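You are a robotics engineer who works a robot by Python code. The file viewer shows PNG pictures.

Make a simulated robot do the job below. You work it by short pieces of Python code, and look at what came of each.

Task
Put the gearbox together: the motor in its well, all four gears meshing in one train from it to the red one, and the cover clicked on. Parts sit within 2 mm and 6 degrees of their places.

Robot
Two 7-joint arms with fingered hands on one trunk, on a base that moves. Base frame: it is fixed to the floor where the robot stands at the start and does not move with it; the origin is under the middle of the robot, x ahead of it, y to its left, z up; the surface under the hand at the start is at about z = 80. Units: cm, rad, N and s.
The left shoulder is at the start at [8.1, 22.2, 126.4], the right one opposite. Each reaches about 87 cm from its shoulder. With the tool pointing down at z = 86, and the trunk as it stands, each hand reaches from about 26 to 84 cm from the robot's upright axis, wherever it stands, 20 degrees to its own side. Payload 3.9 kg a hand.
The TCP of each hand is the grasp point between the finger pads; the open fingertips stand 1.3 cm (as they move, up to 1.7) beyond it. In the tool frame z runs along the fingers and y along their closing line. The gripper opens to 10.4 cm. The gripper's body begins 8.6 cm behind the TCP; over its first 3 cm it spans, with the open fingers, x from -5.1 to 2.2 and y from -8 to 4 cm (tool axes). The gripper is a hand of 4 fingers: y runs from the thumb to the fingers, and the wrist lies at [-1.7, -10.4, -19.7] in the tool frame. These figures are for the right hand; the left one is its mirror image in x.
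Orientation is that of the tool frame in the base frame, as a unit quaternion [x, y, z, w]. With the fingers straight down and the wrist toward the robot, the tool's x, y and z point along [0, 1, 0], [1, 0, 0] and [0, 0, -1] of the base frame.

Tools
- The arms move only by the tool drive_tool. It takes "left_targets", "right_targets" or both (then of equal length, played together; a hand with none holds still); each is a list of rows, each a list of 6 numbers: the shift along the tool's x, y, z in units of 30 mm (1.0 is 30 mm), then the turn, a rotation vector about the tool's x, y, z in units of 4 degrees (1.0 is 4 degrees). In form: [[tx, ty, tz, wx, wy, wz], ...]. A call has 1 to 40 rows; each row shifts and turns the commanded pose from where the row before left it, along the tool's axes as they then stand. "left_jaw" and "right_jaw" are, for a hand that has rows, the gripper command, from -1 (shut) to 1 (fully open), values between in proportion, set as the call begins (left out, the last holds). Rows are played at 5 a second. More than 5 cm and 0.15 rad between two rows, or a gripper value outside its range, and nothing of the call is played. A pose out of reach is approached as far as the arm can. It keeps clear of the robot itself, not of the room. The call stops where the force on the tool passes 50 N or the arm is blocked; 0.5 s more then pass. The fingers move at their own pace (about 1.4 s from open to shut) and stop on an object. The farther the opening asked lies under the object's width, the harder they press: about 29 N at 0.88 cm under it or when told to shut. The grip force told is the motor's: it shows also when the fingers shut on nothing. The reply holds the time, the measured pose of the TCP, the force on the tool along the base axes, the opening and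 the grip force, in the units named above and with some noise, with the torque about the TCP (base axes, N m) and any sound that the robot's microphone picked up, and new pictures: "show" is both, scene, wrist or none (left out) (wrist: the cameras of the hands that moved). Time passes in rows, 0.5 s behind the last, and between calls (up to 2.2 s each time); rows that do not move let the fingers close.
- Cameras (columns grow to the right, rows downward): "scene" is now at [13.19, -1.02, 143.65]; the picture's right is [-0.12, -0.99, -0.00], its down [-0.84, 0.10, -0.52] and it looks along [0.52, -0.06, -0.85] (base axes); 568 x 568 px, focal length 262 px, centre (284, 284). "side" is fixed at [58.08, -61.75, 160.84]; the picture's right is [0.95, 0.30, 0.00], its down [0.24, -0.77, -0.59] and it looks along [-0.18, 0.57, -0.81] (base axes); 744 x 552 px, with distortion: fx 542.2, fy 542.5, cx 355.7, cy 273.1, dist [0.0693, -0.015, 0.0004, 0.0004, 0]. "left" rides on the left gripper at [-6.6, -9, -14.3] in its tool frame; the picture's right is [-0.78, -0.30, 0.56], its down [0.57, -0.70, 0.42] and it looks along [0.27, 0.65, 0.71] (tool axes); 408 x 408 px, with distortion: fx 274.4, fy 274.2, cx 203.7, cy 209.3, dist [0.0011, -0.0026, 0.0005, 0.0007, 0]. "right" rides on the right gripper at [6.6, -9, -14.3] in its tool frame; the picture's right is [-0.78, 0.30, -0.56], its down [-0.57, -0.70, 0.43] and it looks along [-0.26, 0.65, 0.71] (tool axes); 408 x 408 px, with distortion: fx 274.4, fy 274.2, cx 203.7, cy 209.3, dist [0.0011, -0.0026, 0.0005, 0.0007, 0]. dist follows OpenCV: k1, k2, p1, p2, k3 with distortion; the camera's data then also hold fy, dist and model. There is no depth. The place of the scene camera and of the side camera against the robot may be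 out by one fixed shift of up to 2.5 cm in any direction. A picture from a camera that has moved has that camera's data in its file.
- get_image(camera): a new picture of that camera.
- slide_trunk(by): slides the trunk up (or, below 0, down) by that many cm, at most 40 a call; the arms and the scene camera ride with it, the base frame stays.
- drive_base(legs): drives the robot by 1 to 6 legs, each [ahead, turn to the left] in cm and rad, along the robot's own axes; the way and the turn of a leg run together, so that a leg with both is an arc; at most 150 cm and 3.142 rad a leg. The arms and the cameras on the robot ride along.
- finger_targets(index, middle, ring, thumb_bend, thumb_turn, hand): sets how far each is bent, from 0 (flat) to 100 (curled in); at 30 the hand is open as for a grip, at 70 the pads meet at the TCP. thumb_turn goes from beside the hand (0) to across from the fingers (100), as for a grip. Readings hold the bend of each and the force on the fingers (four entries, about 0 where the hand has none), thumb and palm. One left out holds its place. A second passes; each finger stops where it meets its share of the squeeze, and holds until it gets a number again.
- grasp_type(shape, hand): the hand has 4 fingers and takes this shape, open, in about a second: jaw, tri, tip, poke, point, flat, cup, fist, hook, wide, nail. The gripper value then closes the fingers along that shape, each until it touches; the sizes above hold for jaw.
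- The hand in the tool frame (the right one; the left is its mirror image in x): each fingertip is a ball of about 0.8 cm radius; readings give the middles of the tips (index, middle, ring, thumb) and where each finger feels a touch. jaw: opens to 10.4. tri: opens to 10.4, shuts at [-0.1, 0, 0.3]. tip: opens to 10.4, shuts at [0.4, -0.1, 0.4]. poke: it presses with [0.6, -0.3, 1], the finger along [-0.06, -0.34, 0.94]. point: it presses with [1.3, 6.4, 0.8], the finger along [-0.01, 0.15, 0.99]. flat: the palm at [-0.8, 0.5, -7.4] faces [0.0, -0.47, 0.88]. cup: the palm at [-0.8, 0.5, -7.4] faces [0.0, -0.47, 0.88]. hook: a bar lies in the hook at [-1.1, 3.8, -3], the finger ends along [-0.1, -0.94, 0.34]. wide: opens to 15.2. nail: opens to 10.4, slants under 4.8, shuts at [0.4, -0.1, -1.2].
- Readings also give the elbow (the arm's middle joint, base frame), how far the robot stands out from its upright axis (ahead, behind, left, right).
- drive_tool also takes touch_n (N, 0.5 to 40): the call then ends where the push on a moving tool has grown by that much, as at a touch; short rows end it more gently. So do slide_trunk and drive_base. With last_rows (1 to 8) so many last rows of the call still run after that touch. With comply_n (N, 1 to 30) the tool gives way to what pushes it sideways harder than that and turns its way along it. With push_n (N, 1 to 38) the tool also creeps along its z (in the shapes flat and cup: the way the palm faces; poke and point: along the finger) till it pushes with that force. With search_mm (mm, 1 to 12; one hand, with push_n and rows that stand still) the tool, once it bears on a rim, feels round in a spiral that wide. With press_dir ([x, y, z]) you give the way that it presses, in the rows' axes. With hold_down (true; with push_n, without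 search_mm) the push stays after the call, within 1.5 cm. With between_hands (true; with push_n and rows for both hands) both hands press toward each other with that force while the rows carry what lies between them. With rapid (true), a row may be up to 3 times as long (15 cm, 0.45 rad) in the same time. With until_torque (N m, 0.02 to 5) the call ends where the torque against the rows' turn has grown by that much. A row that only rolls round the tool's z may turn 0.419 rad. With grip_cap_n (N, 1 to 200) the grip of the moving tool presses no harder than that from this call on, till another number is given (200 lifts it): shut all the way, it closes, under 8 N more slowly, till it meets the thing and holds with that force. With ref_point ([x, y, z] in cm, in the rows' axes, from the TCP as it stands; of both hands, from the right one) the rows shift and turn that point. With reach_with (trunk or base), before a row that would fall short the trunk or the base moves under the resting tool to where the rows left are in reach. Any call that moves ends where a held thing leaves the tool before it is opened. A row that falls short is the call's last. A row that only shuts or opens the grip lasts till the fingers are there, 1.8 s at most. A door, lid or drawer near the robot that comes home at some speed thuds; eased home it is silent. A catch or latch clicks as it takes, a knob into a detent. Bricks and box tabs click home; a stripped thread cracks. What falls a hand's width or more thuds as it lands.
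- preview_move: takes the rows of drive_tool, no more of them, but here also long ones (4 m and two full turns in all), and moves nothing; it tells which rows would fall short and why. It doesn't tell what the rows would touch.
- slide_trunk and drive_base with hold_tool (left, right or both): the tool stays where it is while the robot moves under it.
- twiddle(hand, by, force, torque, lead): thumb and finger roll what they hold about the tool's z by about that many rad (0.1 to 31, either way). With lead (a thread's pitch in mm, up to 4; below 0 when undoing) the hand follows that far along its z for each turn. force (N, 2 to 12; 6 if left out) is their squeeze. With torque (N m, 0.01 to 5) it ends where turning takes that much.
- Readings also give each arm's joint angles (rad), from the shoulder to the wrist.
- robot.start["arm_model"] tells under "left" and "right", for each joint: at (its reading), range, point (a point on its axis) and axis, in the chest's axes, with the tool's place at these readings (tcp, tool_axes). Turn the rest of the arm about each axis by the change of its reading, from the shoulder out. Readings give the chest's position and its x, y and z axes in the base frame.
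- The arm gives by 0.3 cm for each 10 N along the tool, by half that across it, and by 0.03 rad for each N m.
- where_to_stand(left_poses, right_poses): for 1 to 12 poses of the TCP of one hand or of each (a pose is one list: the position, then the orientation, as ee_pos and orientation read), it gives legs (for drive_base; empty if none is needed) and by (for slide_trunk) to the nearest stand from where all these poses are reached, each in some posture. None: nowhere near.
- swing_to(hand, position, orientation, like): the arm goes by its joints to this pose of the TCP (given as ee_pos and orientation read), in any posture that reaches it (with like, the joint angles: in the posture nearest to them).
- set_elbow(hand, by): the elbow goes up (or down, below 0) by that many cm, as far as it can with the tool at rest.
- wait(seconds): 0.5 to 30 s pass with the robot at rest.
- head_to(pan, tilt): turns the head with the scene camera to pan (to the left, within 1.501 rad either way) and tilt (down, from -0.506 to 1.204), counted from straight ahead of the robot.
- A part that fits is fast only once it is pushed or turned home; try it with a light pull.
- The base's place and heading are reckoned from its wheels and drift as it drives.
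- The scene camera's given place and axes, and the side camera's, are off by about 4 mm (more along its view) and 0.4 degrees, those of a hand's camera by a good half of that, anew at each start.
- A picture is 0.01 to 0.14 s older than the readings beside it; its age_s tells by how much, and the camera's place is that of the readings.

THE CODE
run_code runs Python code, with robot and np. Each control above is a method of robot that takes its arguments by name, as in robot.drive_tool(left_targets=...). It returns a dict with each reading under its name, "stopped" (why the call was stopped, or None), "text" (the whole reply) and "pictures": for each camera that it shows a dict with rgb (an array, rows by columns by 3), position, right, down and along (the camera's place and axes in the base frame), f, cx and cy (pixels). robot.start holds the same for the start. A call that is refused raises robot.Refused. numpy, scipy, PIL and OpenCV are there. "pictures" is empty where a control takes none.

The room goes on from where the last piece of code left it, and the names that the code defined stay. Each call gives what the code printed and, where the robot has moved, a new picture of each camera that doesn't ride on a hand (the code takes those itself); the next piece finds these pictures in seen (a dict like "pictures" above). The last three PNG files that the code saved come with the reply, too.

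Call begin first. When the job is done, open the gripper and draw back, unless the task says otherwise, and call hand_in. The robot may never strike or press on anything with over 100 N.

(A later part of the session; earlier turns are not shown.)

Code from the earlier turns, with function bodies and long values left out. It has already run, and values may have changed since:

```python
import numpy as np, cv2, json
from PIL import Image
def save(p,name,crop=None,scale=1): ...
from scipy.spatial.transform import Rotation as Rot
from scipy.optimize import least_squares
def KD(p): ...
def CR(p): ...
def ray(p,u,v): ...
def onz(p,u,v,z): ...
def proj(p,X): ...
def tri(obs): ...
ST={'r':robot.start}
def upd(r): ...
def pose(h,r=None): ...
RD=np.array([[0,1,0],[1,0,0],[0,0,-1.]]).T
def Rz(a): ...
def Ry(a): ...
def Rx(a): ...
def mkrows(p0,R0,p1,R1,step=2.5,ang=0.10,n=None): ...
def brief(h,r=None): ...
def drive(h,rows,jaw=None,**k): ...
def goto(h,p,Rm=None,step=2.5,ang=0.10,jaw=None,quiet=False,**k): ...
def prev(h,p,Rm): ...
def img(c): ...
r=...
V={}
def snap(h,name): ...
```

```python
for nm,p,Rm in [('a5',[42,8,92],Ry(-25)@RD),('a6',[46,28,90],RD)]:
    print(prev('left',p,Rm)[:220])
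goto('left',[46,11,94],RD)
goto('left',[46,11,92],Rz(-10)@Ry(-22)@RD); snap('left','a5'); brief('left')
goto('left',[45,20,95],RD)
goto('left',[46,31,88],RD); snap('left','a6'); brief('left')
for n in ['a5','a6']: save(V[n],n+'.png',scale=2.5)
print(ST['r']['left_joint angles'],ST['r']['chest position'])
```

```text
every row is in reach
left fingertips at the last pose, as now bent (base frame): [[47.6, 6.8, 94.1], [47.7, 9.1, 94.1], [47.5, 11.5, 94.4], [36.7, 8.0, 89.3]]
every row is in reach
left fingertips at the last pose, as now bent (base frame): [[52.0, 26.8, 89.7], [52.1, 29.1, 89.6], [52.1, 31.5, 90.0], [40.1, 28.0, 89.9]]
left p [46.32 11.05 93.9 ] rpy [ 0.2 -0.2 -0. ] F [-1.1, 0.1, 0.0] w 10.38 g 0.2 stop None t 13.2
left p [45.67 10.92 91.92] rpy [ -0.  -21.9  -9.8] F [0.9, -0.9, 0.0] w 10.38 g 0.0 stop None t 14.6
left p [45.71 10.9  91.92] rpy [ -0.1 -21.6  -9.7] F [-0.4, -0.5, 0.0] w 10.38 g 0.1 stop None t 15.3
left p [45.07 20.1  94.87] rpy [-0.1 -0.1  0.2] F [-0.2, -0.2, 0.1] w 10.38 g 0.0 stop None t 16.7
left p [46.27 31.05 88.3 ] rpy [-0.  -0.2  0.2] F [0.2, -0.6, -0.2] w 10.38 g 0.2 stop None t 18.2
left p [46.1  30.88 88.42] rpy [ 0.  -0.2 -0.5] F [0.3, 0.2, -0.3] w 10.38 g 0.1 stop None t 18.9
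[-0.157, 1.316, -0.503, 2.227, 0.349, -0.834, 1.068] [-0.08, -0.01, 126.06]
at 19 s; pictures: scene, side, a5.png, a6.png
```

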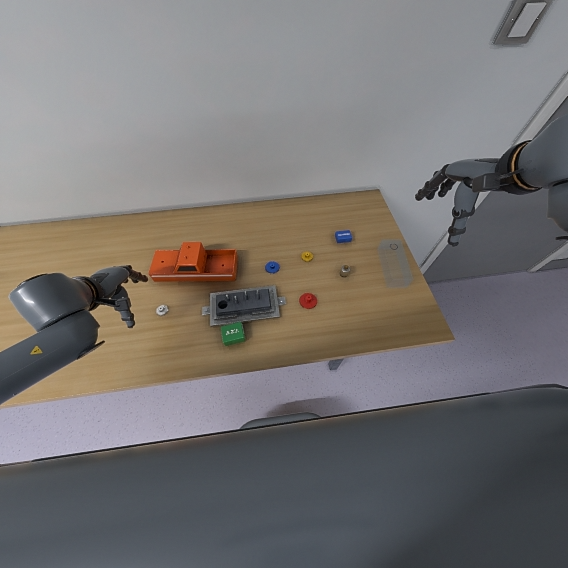

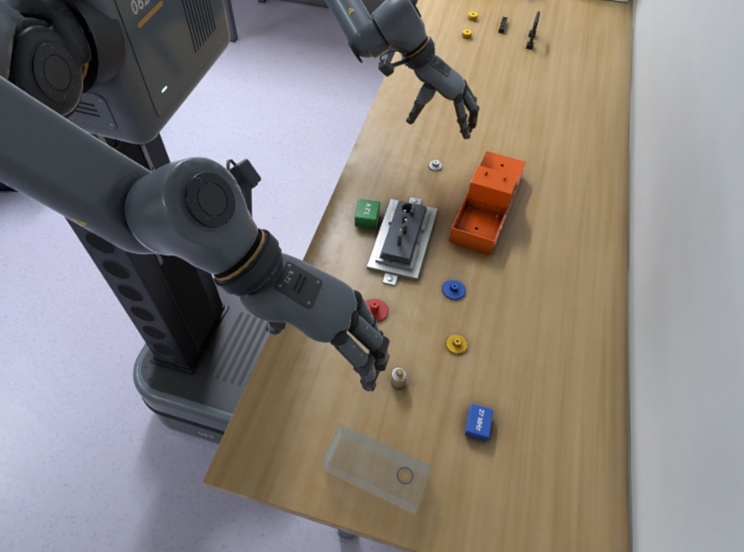

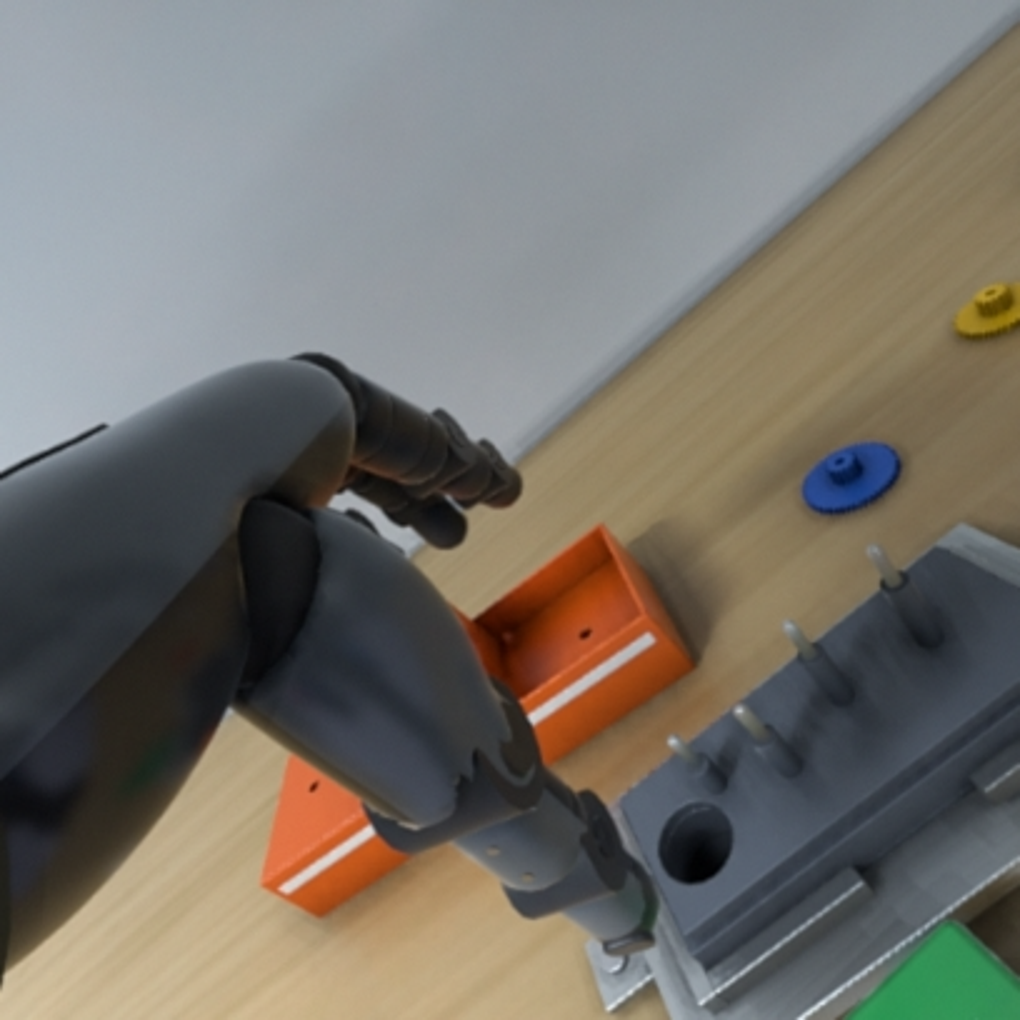

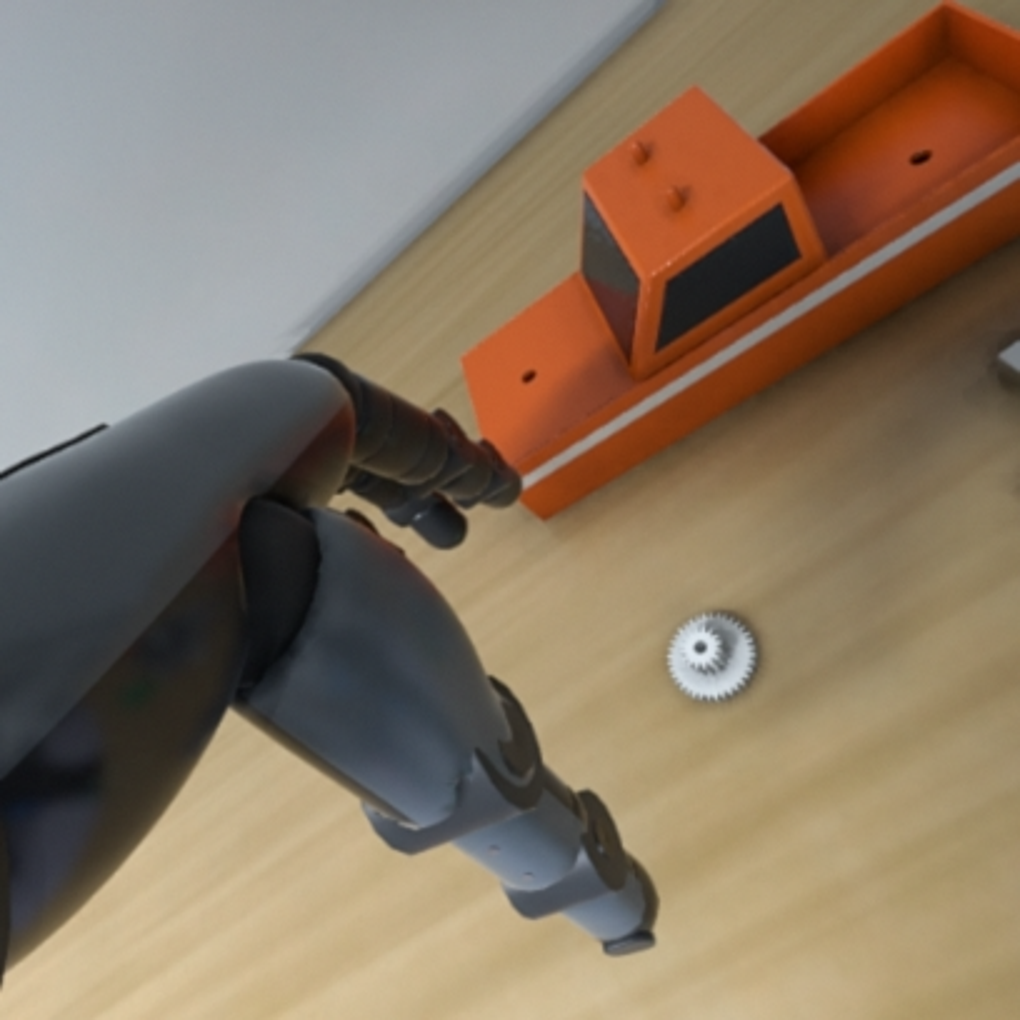

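```python
q=list(Rot.from_matrix(RD).as_quat())
goto('left',[44,31,95],RD)
try:
    r=upd(robot.swing_to(hand='right',position=[48,-24,104],orientation=[float(x) for x in q],like=[0.2,0.9,-0.7,2.25,0.2,-1.4,1.08]))
    brief('right'); print(r['right_joint angles'],r['right_elbow'])
except robot.Refused as e: print('refused',e)
```

```text
left p [43.95 30.94 94.68] rpy [-0.  -0.3  0.2] F [-0.6, 0.1, -0.2] w 10.38 g 0.1 stop None t 19.9
right p [ 48.23 -23.84 104.07] rpy [-0.1  0.2  0.1] F [-0.8, -0.7, -0.4] w 10.38 g 0.0 stop None t 23.3
[0.101, 0.942, -0.236, 2.452, 0.571, -1.545, 0.817] [12.52, -45.06, 109.25]
at 23 s; pictures: scene, side
```

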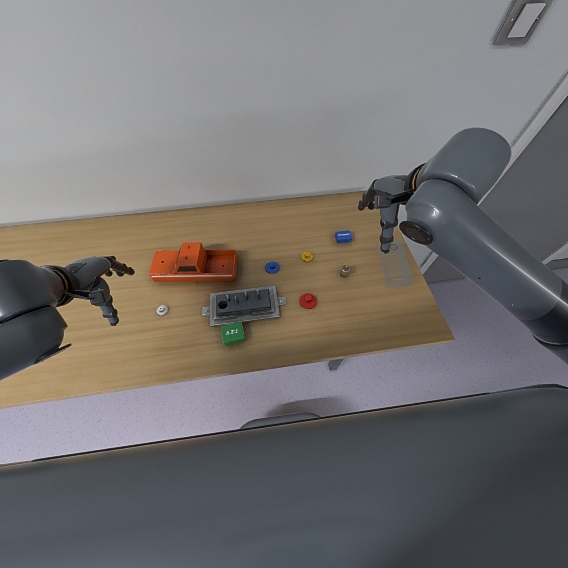

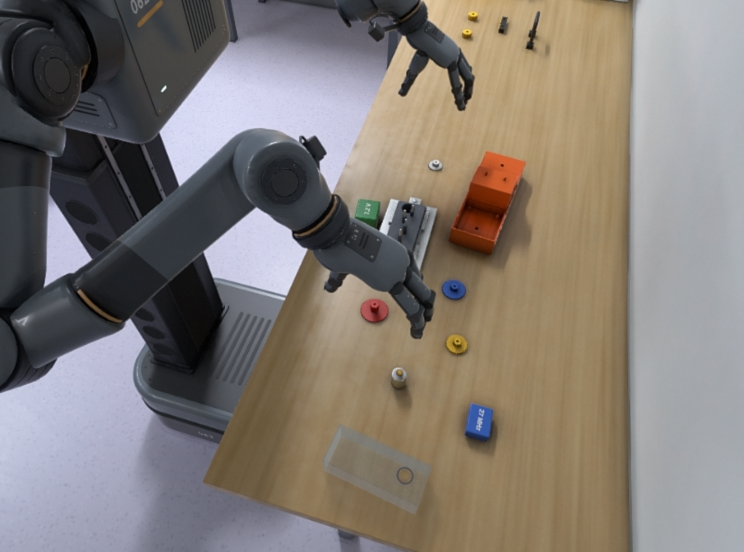

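```python
goto('right',[44,1,94],RD); snap('right','b1'); brief('right'); print(ST['r']['right_joint angles'])
goto('right',[46,3,93],Rz(40)@RD); snap('right','b2'); brief('right'); print(ST['r']['right_joint angles'])
goto('right',[45,1,93],Rz(15)@Ry(-22)@RD); snap('right','b3'); brief('right'); print(ST['r']['right_joint angles'])
for n in ['b1','b2','b3']: save(V[n],n+'.png',scale=2.5)
```

```text
right p [43.88  0.92 94.02] rpy [ 0.2 -0.4 -0.1] F [-0.4, -0.5, 0.1] w 10.38 g 0.1 stop None t 26.2
right p [43.91  0.95 94.  ] rpy [ 0.2 -0.4 -0.1] F [0.1, -0.1, -0.5] w 10.38 g 0.0 stop None t 26.9
[0.433, 0.44, -1.094, 2.159, -0.04, -1.71, 1.255]
right p [46.02  2.8  92.82] rpy [-0.2  0.2 39.8] F [0.0, 0.1, -0.4] w 10.38 g 0.1 stop None t 28.6
right p [45.98  2.79 92.83] rpy [-0.2  0.1 39.7] F [-0.4, 0.2, 0.2] w 10.38 g 0.1 stop None t 29.3
[0.541, 0.639, -1.04, 2.147, 0.4, -1.237, 0.681]
right p [44.92  1.12 93.18] rpy [  0.  -21.9  15.4] F [0.3, -0.3, 0.5] w 10.38 g 0.1 stop None t 31.0
right p [44.99  1.27 93.16] rpy [  0.1 -21.9  15.5] F [-0.4, 0.4, 0.1] w 10.38 g 0.2 stop None t 31.7
[0.211, 0.586, -1.126, 2.164, -0.475, -1.171, 1.157]
at 32 s; pictures: scene, side, b1.png, b2.png, b3.png
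```

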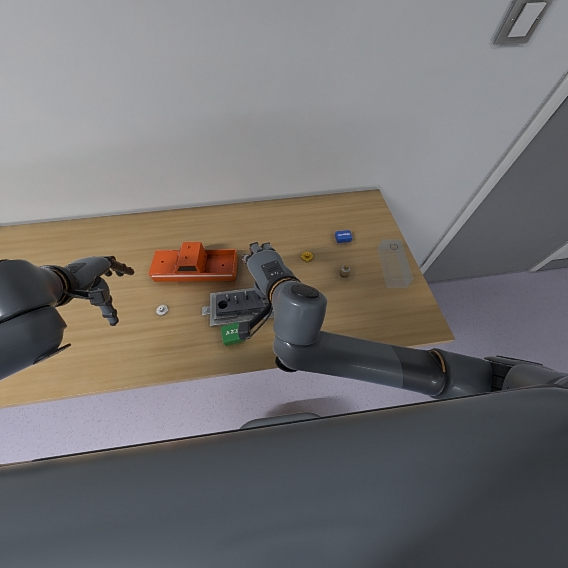

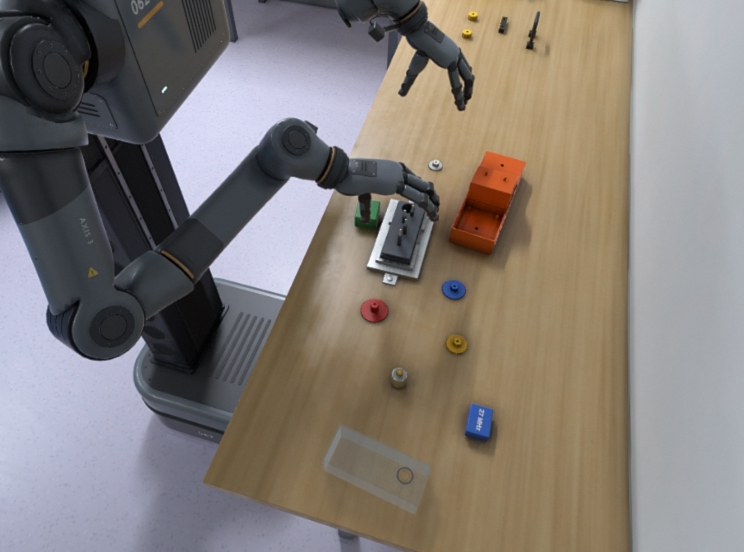

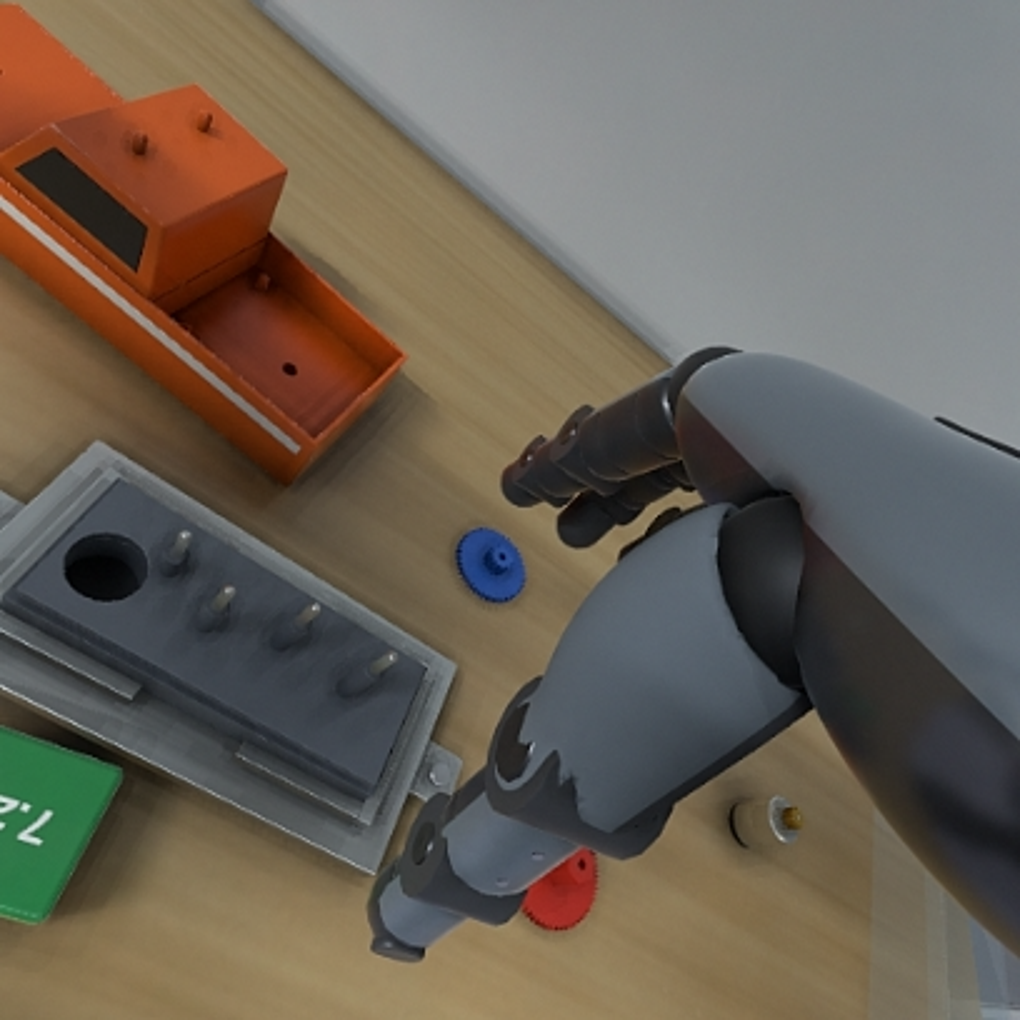

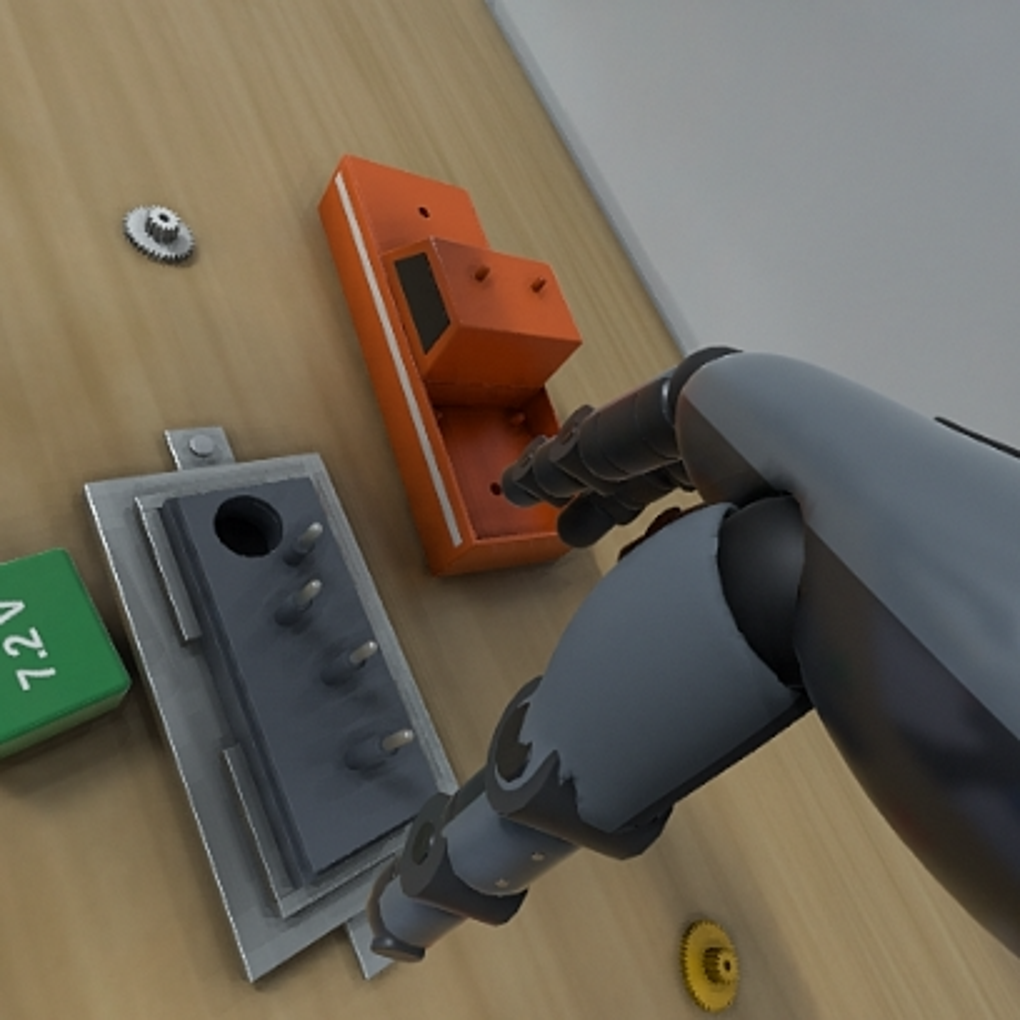

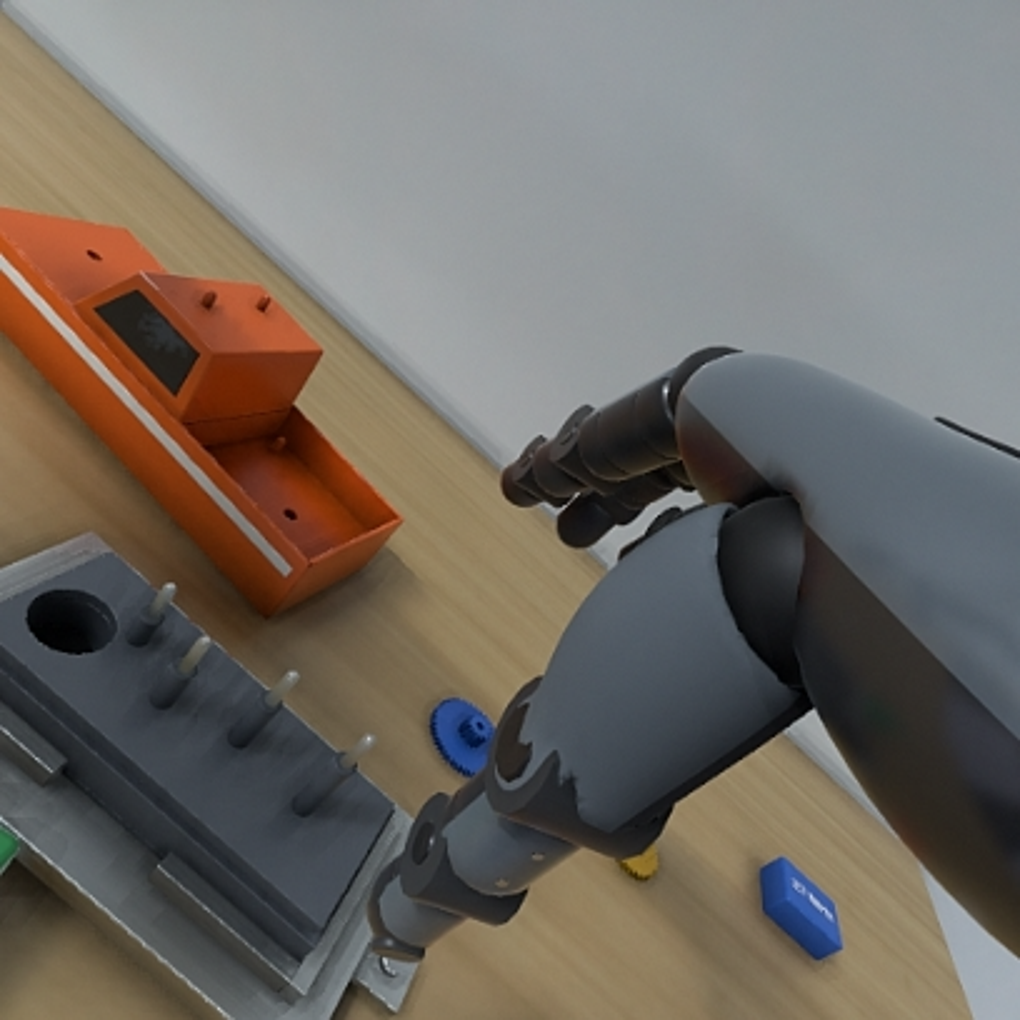

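```python
goto('right',[50,-8,94],RD)
goto('right',[53,-16,89],RD); snap('right','b4'); brief('right'); print(ST['r']['right_joint angles'])
goto('right',[50,-25,90],Rz(20)@RD); snap('right','b5'); brief('right'); print(ST['r']['right_joint angles'])
goto('right',[58,-18,89],Rz(30)@RD); snap('right','b6'); brief('right'); print(ST['r']['right_joint angles'])
for n in ['b4','b5','b6']: save(V[n],n+'.png',scale=2.5)
```

```text
right p [49.98 -8.17 94.13] rpy [-0.2 -0.1  0. ] F [0.0, 0.2, 0.4] w 10.38 g 0.0 stop None t 33.2
right p [ 53.04 -16.    88.88] rpy [ 0.5  0.3 -0.3] F [-0.6, 0.3, -0.2] w 10.38 g 0.0 stop None t 34.5
right p [ 52.99 -15.88  88.87] rpy [ 0.3  0.3 -0.3] F [-0.7, 0.0, 0.4] w 10.38 g 0.0 stop None t 35.2
[0.222, 0.705, -0.693, 2.04, 0.176, -1.285, 0.937]
right p [ 49.8  -25.26  90.09] rpy [-0.2  0.  20.1] F [0.8, 0.1, -0.4] w 10.38 g 0.0 stop None t 36.5
right p [ 49.81 -25.25  90.08] rpy [-0.1  0.2 20.1] F [-0.4, -0.7, 0.4] w 10.38 g 0.0 stop None t 37.2
[0.019, 1.107, -0.471, 2.178, 0.637, -0.923, 0.511]
right p [ 57.94 -17.75  88.99] rpy [-0.1 -0.2 29.8] F [-0.2, -0.2, -0.1] w 10.38 g 0.0 stop None t 38.6
right p [ 57.96 -17.92  88.92] rpy [-0.1 -0.2 29.8] F [-0.2, 0.4, -0.2] w 10.38 g 0.1 stop None t 39.3
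[0.389, 0.88, -0.684, 1.883, 0.724, -0.951, 0.323]
at 39 s; pictures: scene, side, b4.png, b5.png, b6.png
```

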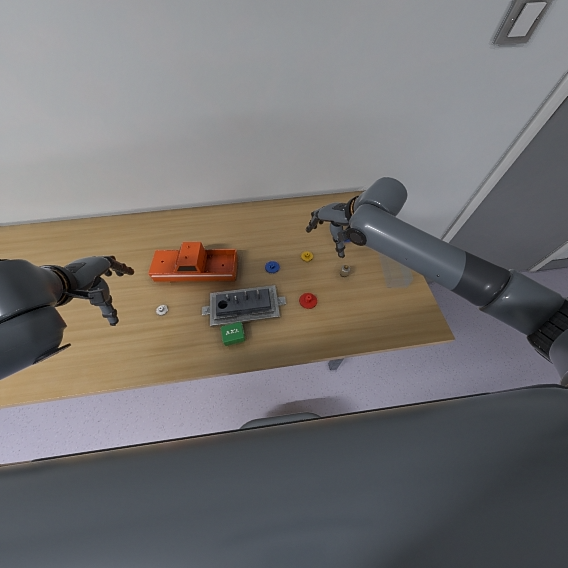

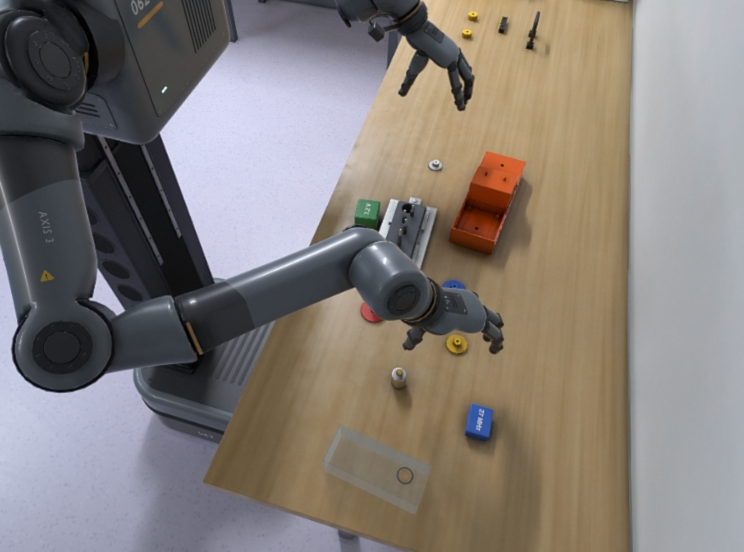

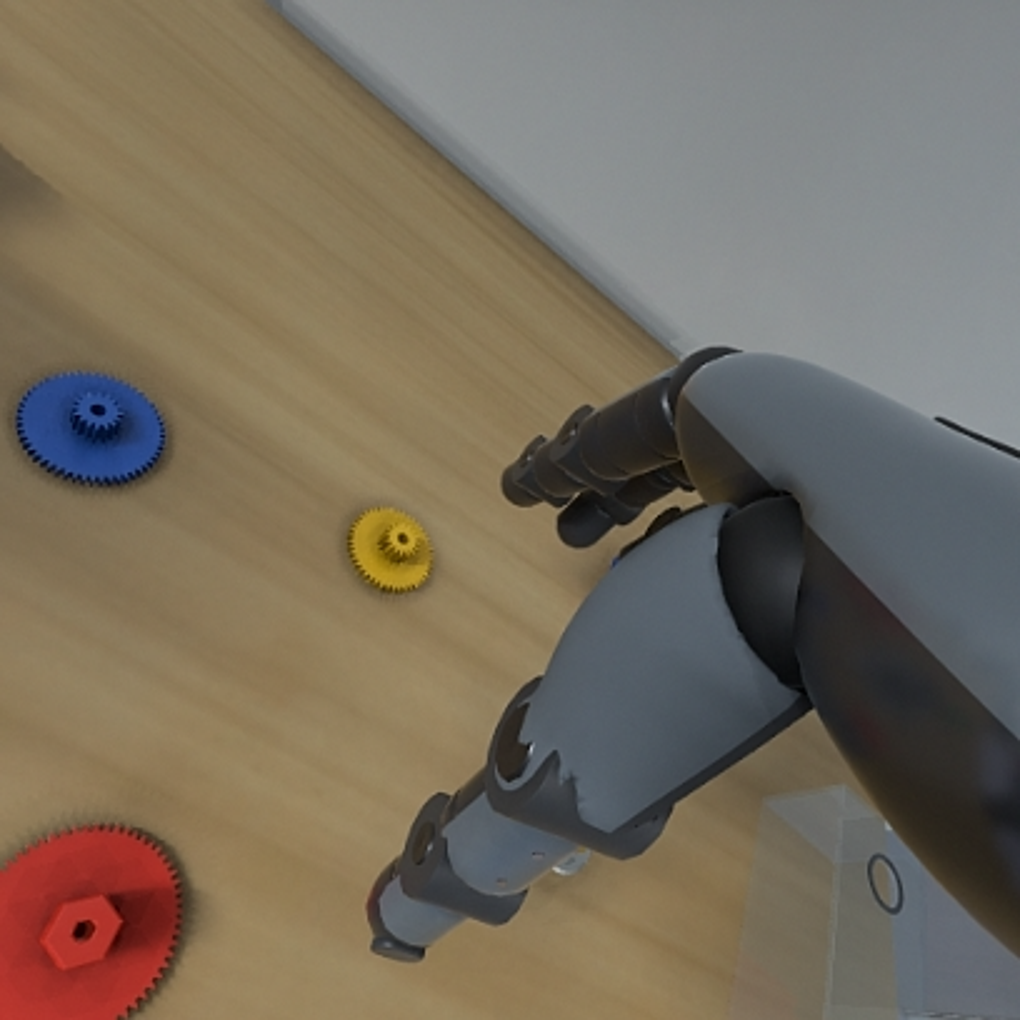

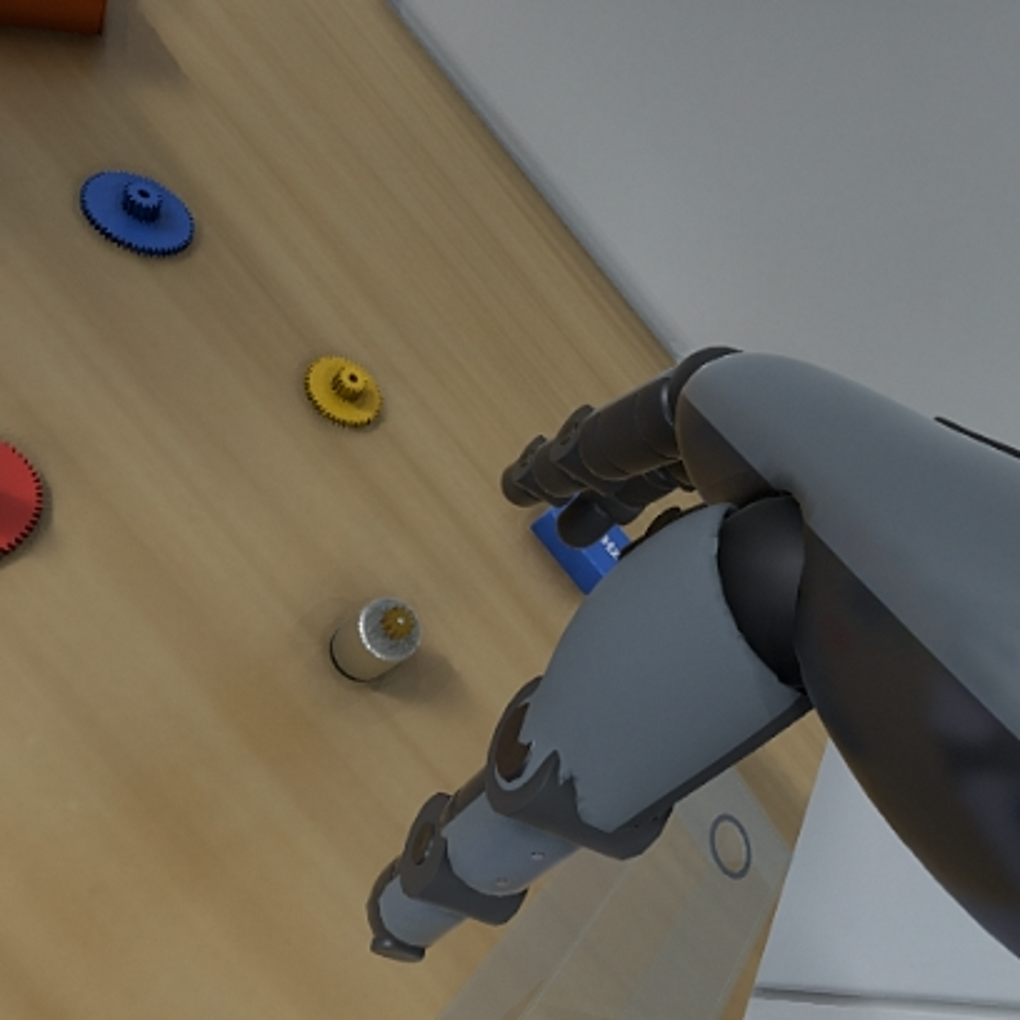

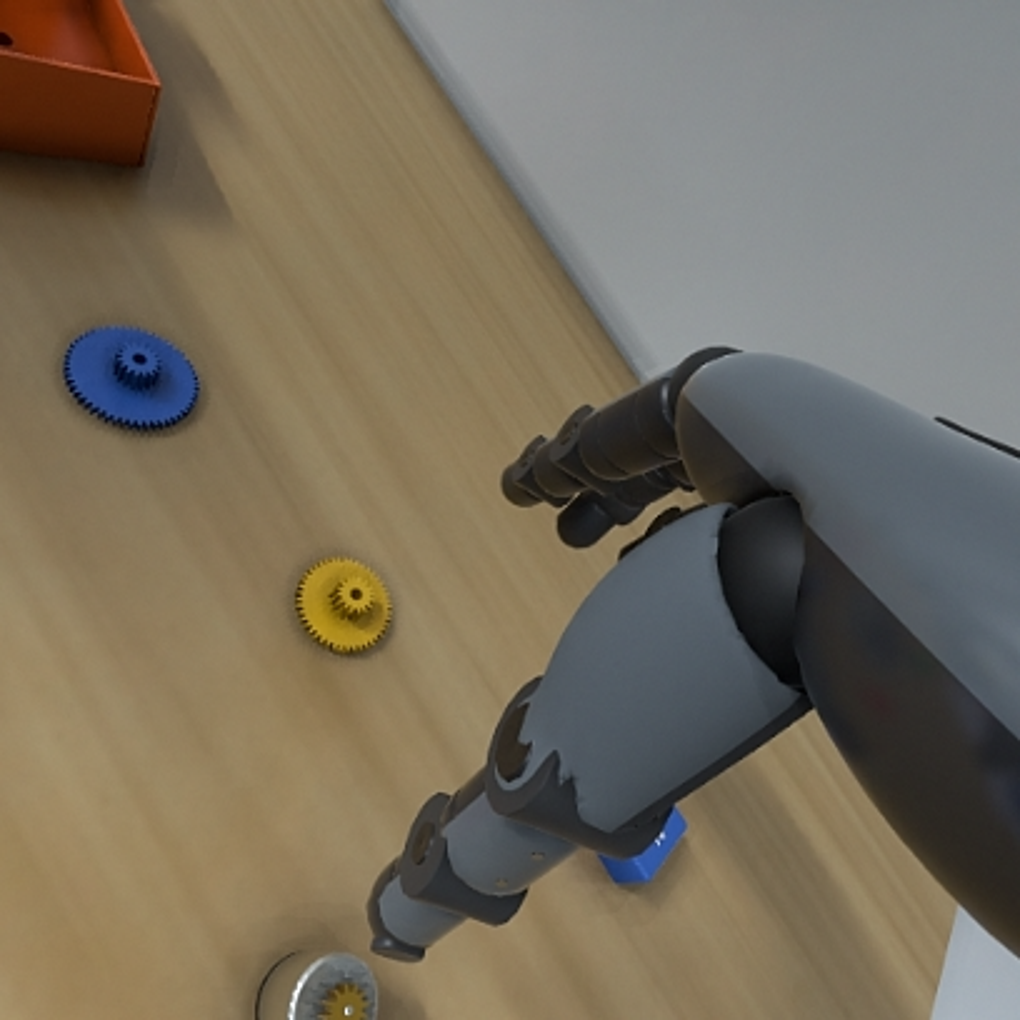

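```python
OB={'a1':dict(T1=(566,519),B=(841,360),W=(374,905),p1=(676,701),p2=(744,689),p3=(799,618),p4=(895,561),well=(684,767),FL=(578,708),NL=(677,941),FR=(956,464)),
'a2':dict(T1=(512,429),B=(756,274),Y=(931,95),p1=(583,551),p2=(636,532),p3=(683,467),p4=(758,410),well=(594,618),FL=(515,591),NL=(588,772),FR=(843,357)),
'a3':dict(T2=(220,948),B=(605,419),Y=(654,252),Rr=(930,274),p1=(635,712),p2=(686,662),p3=(692,577),p4=(733,493),well=(676,785),NL=(771,972),FR=(724,446),NR=(965,486)),
'a4':dict(T1=(646,554),W=(357,832),p1=(660,846),p2=(726,884),p3=(812,851),p4=(938,862),FL=(585,753)),
'a5':dict(T1=(585,634),T2=(314,787),B=(841,462),Y=(991,293),p1=(673,741),p2=(740,709),p3=(789,626),p4=(873,550),well=(696,843)),
'a6':dict(T1=(921,157),T2=(529,376),W=(700,648)),
'b1':dict(T1=(290,369),B=(501,556),Rr=(582,864),p1=(186,535),p2=(229,591),p3=(315,608),p4=(392,657),well=(105,567),FL=(99,441),FR=(457,664),NR=(375,872)),
'b2':dict(T1=(495,489),T2=(424,212),W=(164,217),Y=(727,966),p1=(316,528),p2=(315,585),p3=(372,647),p4=(408,736),well=(247,526),FL=(318,453),NL=(85,484),NR=(251,981)),
'b3':dict(T1=(290,514),T2=(94,255),B=(480,727),p1=(170,588),p2=(204,642),p3=(293,676),p4=(369,740),well=(71,622)),
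'b4':dict(B=(97,410),Y=(402,538),Rr=(84,930)),
'b5':dict(B=(143,194),Y=(353,378),M=(401,621)),
'b6':dict(B=(138,358),Y=(356,594),M=(347,1011))}
def darkc(p,u,v,rad=3.2):
    g=np.asarray(p['rgb']).astype(float).max(2)
    s=8; x0=int(u)-8;y0=int(v)-8
    G=cv2.resize(cv2.copyMakeBorder(g,10,10,10,10,cv2.BORDER_REPLICATE)[y0+10:y0+27,x0+10:x0+27],None,fx=s,fy=s,interpolation=cv2.INTER_CUBIC)
    yy,xx=np.mgrid[:G.shape[0],:G.shape[1]]; xx=x0+(xx+.5)/s; yy=y0+(yy+.5)/s
    for it in range(4):
        m=(xx-u)**2+(yy-v)**2<rad**2
        lo=G[m].min(); hi=np.percentile(G[m],85); w=np.clip((lo+hi)/2-G,0,None)*m
        u=(w*xx).sum()/w.sum(); v=(w*yy).sum()/w.sum()
    return u,v
obs=[]
for vn,d in OB.items():
    for k,(x,y) in d.items():
        u,v=x/2.5,y/2.5; wt=0.5
        if k in('T1','T2','B','W','Y','Rr'):
            u2,v2=darkc(V[vn],u,v,5 if (k=='Rr' and vn=='b4') else 3)
            if np.hypot(u2-u,v2-v)<0.8: u,v=u2,v2; wt=1
            else: print('far',vn,k,u2-u,v2-v)
        obs.append((vn,k,u,v,wt))
HE={'left':np.zeros(6),'right':np.zeros(6)}
def cor(p,he=None):
    he=HE[p['hand']] if he is None else he
    C=CR(p); U,_,Vt=np.linalg.svd(C); C=U@Vt
    q=dict(p); q['position']=np.array(p['position'])+C.T@he[:3]; C=Rot.from_rotvec(he[3:]).as_matrix()@C
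    q['right'],q['down'],q['along']=C; return q
def BA(obs,verbose=True):
    names=sorted({o[1] for o in obs}); 
    X0=[tri([(V[o[0]],o[2],o[3]) for o in obs if o[1]==n])[0] for n in names]
    def f(x):
        he={'left':x[:6],'right':x[6:12]}; X=x[12:].reshape(-1,3); C={vn:cor(V[vn],he[V[vn]['hand']]) for vn in {o[0] for o in obs}}
        r=[(proj(C[vn],X[names.index(k)])-[u,v])*wt/0.25 for vn,k,u,v,wt in obs]
        return np.concatenate(r+[x[:3]/0.25,x[3:6]/0.005,x[6:9]/0.25,x[9:12]/0.005])
    s=least_squares(f,np.r_[np.zeros(12),np.ravel(X0)],loss='soft_l1')
    res=f(s.x)[:-12].reshape(-1,2)
    sd=np.sqrt(np.diag(np.linalg.inv(s.jac.T@s.jac)))
    print('he',s.x[:12],'\nsd',sd[:12]); 
    P={n:s.x[12:].reshape(-1,3)[i] for i,n in enumerate(names)}
    for i,n in enumerate(names): print(n,P[n],sd[12+3*i:15+3*i])
    for vn in sorted({o[0] for o in obs}):
        rr=np.array([r*0.25/o[4] for o,r in zip(obs,res) if o[0]==vn]); print(vn,'mean',rr.mean(0),'rms',np.sqrt((rr**2).mean()))
    return s.x[:6],s.x[6:12],P
HE['left'],HE['right'],P=BA(obs)
for a,b in [('well','p1'),('p1','p2'),('p2','p3'),('p3','p4')]: print(a,b,np.linalg.norm((P[a]-P[b])[:2]))
```

```text
far a2 B -0.17516991629747736 0.9300510328247356
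far a4 W 0.5238370008242725 -0.7494847879991084
far a6 T1 -0.03897267972848795 0.8678546980785384
far b2 T1 0.8391386787910449 0.175692334017441
far b4 Rr -1.1240391808886727 0.2382280245605557
he [-0.14   0.153 -0.129 -0.005  0.001  0.     0.135 -0.246  0.067  0.002 -0.002 -0.002] 
sd [0.069 0.068 0.053 0.002 0.002 0.001 0.072 0.07  0.054 0.002 0.002 0.001]
B [57.384 -2.626 81.441] [0.054 0.035 0.069]
FL [50.391 15.28  80.959] [0.079 0.067 0.16 ]
FR [50.948 -2.812 80.533] [0.217 0.132 0.348]
M [ 52.269 -22.935  84.137] [0.058 0.053 0.134]
NL [40.812 15.114 81.032] [0.055 0.071 0.215]
NR [41.111 -2.825 80.895] [0.068 0.088 0.244]
Rr [ 44.951 -11.186  82.243] [0.037 0.042 0.102]
T1 [58.695 11.516 82.031] [0.1   0.039 0.102]
T2 [60.495 27.955 84.163] [0.095 0.067 0.092]
W [47.17  27.965 81.541] [0.042 0.041 0.093]
Y [ 59.919 -13.487  81.513] [0.044 0.033 0.074]
p1 [46.296  9.93  85.928] [0.043 0.033 0.082]
p2 [45.257  7.767 86.369] [0.039 0.032 0.086]
p3 [46.109  5.133 86.871] [0.039 0.032 0.079]
p4 [45.847  2.116 87.402] [0.038 0.036 0.084]
well [45.122 11.496 83.238] [0.071 0.047 0.141]
a1 mean [ 0.674 -0.89 ] rms 0.9576547304792952
a2 mean [-0.659  0.569] rms 0.712505739233253
a3 mean [-0.291 -0.336] rms 0.414545326065219
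a4 mean [-0.163  0.118] rms 0.25756132519288455
a5 mean [0.26  0.397] rms 0.44563907647173046
a6 mean [-0.172  0.888] rms 0.8300519379566591
b1 mean [-0.23   1.115] rms 0.8813185815447827
b2 mean [0.322 0.01 ] rms 0.33454288739924753
b3 mean [ 0.026 -0.985] rms 0.7714916912689416
b4 mean [-0.168 -1.362] rms 1.085203477639443
b5 mean [-0.382  0.038] rms 0.2868934629871214
b6 mean [0.319 0.193] rms 0.36141280498535105
well p1 1.956507932769936
p1 p2 2.4002306520181254
p2 p3 2.7679315156958104
p3 p4 3.028091793603598
at 39 s; pictures: none, as the robot has not moved
```

```python
DV={}
def cor2(p,dv,he=None):
    q=cor(p,he); 
    # world-frame small motion of the hand about the wrist
    c=p['tp']+p['tR']@np.array([0,-10,-20.]); Rr=Rot.from_rotvec(dv[3:]).as_matrix()
    q['position']=c+Rr@(q['position']-c)+dv[:3]
    for k in('right','down','along'): q[k]=Rr@q[k]
    return q
def BA2(obs):
    names=sorted({o[1] for o in obs}); vs=sorted({o[0] for o in obs}); nv=len(vs)
    X0=[tri([(cor(V[o[0]]),o[2],o[3]) for o in obs if o[1]==n])[0] for n in names]
    idx={vn:[(names.index(o[1]),o[2],o[3],o[4]) for o in obs if o[0]==vn] for vn in vs}
    def f(x):
        he={'left':x[:6],'right':x[6:12]}; dv=x[12:12+6*nv].reshape(-1,6); X=x[12+6*nv:].reshape(-1,3); r=[]
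        for i,vn in enumerate(vs):
            a=np.array(idx[vn]); c=cor2(V[vn],dv[i],he[V[vn]['hand']])
            r.append(((proj(c,X[a[:,0].astype(int)])-a[:,1:3])*a[:,3:4]/0.15).ravel())
        return np.concatenate(r+[x[:3]/0.25,x[3:6]/0.005,x[6:9]/0.25,x[9:12]/0.005,(dv/np.array([.06,.06,.06,.003,.003,.003])).ravel()])
    s=least_squares(f,np.r_[np.zeros(12+6*nv),np.ravel(X0)],loss='soft_l1',f_scale=2)
    sd=np.sqrt(np.diag(np.linalg.inv(s.jac.T@s.jac)))
    print('he',s.x[:12],'\nsd',sd[:12]); print('rms',np.sqrt(np.mean(s.fun[:2*len(obs)]**2)))
    P={n:s.x[12+6*nv:].reshape(-1,3)[i] for i,n in enumerate(names)}
    for i,n in enumerate(names): print(n,P[n],sd[12+6*nv+3*i:15+6*nv+3*i])
    for i,vn in enumerate(vs): DV[vn]=s.x[12+6*i:18+6*i]; print(vn,DV[vn][:3],DV[vn][3:]*1000)
    return s.x[:6],s.x[6:12],P
obs=[]
for vn,d in OB.items():
    for k,(x,y) in d.items():
        u,v=x/2.5,y/2.5; wt=0.4
        if k in('T1','T2','B','W','Y','Rr'):
            u2,v2=darkc(V[vn],u,v,5 if (k=='Rr' and vn=='b4') else 3)
            if np.hypot(u2-u,v2-v)<0.6: u,v=u2,v2; wt=0.8
        obs.append((vn,k,u,v,wt))
HE['left'],HE['right'],P=BA2(obs)
for a,b in [('well','p1'),('p1','p2'),('p2','p3'),('p3','p4')]: print(a,b,np.linalg.norm((P[a]-P[b])[:2]))
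C={vn:cor2(V[vn],DV[vn]) for vn in DV}
def circ(c,r,n=72): 
    t=np.linspace(0,2*np.pi,n); return np.array(c)+r*np.c_[np.cos(t),np.sin(t),0*t]
def view(p,X,half=30,s=8,draw=[],dots=[]):
    u,v=proj(p,X) if len(X)==3 else X; x0=int(round(u-half));y0=int(round(v-half))
    im=Image.fromarray(np.asarray(p['rgb']).astype(np.uint8)).crop((x0,y0,x0+2*half,y0+2*half)).resize((2*half*s,2*half*s),Image.BICUBIC); a=np.array(im)
    for D in draw:
        q=(np.atleast_2d(proj(p,D))-[x0,y0])*s-0.5; cv2.polylines(a,[np.round(q*16).astype(np.int32)],False,(0,255,0),1,cv2.LINE_AA,4)
    for D in dots:
        for q in (np.atleast_2d(proj(p,D))-[x0,y0])*s-0.5: cv2.circle(a,tuple(int(x) for x in np.round(q*16)),32,(255,0,255),-1,cv2.LINE_AA,4)
    cv2.putText(a,f'{x0},{y0} x{s}',(3,14),0,0.45,(255,255,255),1)
    return a
def sheet(ims,name,cols=3):
    h=max(i.shape[0] for i in ims);w=max(i.shape[1] for i in ims); rows=(len(ims)+cols-1)//cols
    A=np.zeros((rows*h,min(cols,len(ims))*w,3),np.uint8)
    for k,i in enumerate(ims): A[k//cols*h:k//cols*h+i.shape[0],k%cols*w:k%cols*w+i.shape[1]]=i
    Image.fromarray(A).save(name)
def gd(k,R1,r,hw,zt=None): 
    c=P[k]; return [circ(c,r),circ(c-[0,0,hw],R1)]
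sheet([view(C['a6'],P['W'],30,8,gd('W',1.52,.62,.8)),view(C['b2'],P['W'],30,8,gd('W',1.52,.62,.8)),view(C['b6'],P['Y'],30,8,gd('Y',1.92,.7,.8)),view(C['b5'],P['Y'],30,8,gd('Y',1.92,.7,.8)),view(C['b6'],P['B'],30,8,gd('B',2.3,.7,.8)),view(C['b5'],P['M'],30,8,[circ(P['M']-[0,0,.7],1.05),circ(P['M']-[0,0,3.7],1.05),circ(P['M'],.55)])],'a.png')
```

```text
he [-0.012  0.129  0.008  0.001  0.    -0.001  0.076 -0.059  0.275 -0.     0.003 -0.001] 
sd [0.101 0.089 0.123 0.003 0.003 0.002 0.099 0.099 0.126 0.003 0.003 0.002]
rms 0.6362577582369907
B [57.348 -2.602 81.121] [0.113 0.101 0.161]
FL [50.234 15.22  80.829] [0.115 0.109 0.186]
FR [50.672 -2.703 80.588] [0.153 0.119 0.238]
M [ 52.352 -23.02   83.658] [0.127 0.119 0.199]
NL [40.745 15.078 80.825] [0.101 0.11  0.204]
NR [41.068 -2.805 80.8  ] [0.103 0.118 0.225]
Rr [ 44.935 -11.185  82.011] [0.104 0.105 0.161]
T1 [58.655 11.553 81.708] [0.122 0.101 0.168]
T2 [60.51  28.048 83.857] [0.144 0.13  0.183]
W [47.122 28.068 81.192] [0.113 0.121 0.179]
Y [ 59.995 -13.489  81.089] [0.121 0.112 0.172]
p1 [46.199  9.894 85.8  ] [0.089 0.089 0.137]
p2 [45.166  7.727 86.258] [0.086 0.088 0.134]
p3 [46.025  5.122 86.726] [0.085 0.088 0.133]
p4 [45.775  2.1   87.231] [0.085 0.09  0.133]
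well [45.035 11.442 83.121] [0.097 0.094 0.151]
a1 [ 0.005 -0.078  0.047] [-1.756 -0.033  0.241]
a2 [ 0.014  0.049 -0.01 ] [ 1.201 -0.778 -1.268]
a3 [ 0.019 -0.049  0.021] [-1.453  0.129  0.814]
a4 [-0.014  0.031 -0.002] [ 0.276  0.554 -0.522]
a5 [-0.029  0.013 -0.06 ] [-0.033  0.38  -0.945]
a6 [-0.016  0.011 -0.017] [2.465 1.283 1.427]
b1 [-0.026 -0.029 -0.022] [-1.458  1.76   0.045]
b2 [-0.003 -0.011  0.024] [ 0.644 -0.405 -0.124]
b3 [ 0.064  0.053 -0.018] [ 0.577  0.57  -0.164]
b4 [-0.009  0.01   0.083] [ 2.444 -2.31   1.848]
b5 [-0.02  -0.03   0.019] [-0.572  0.86   0.455]
b6 [ 0.022  0.021 -0.059] [-0.642 -0.425 -1.891]
well p1 1.9363421839386572
p1 p2 2.4004039792183143
p2 p3 2.742647592809237
p3 p4 3.033073479484429
at 39 s; pictures: a.png
```

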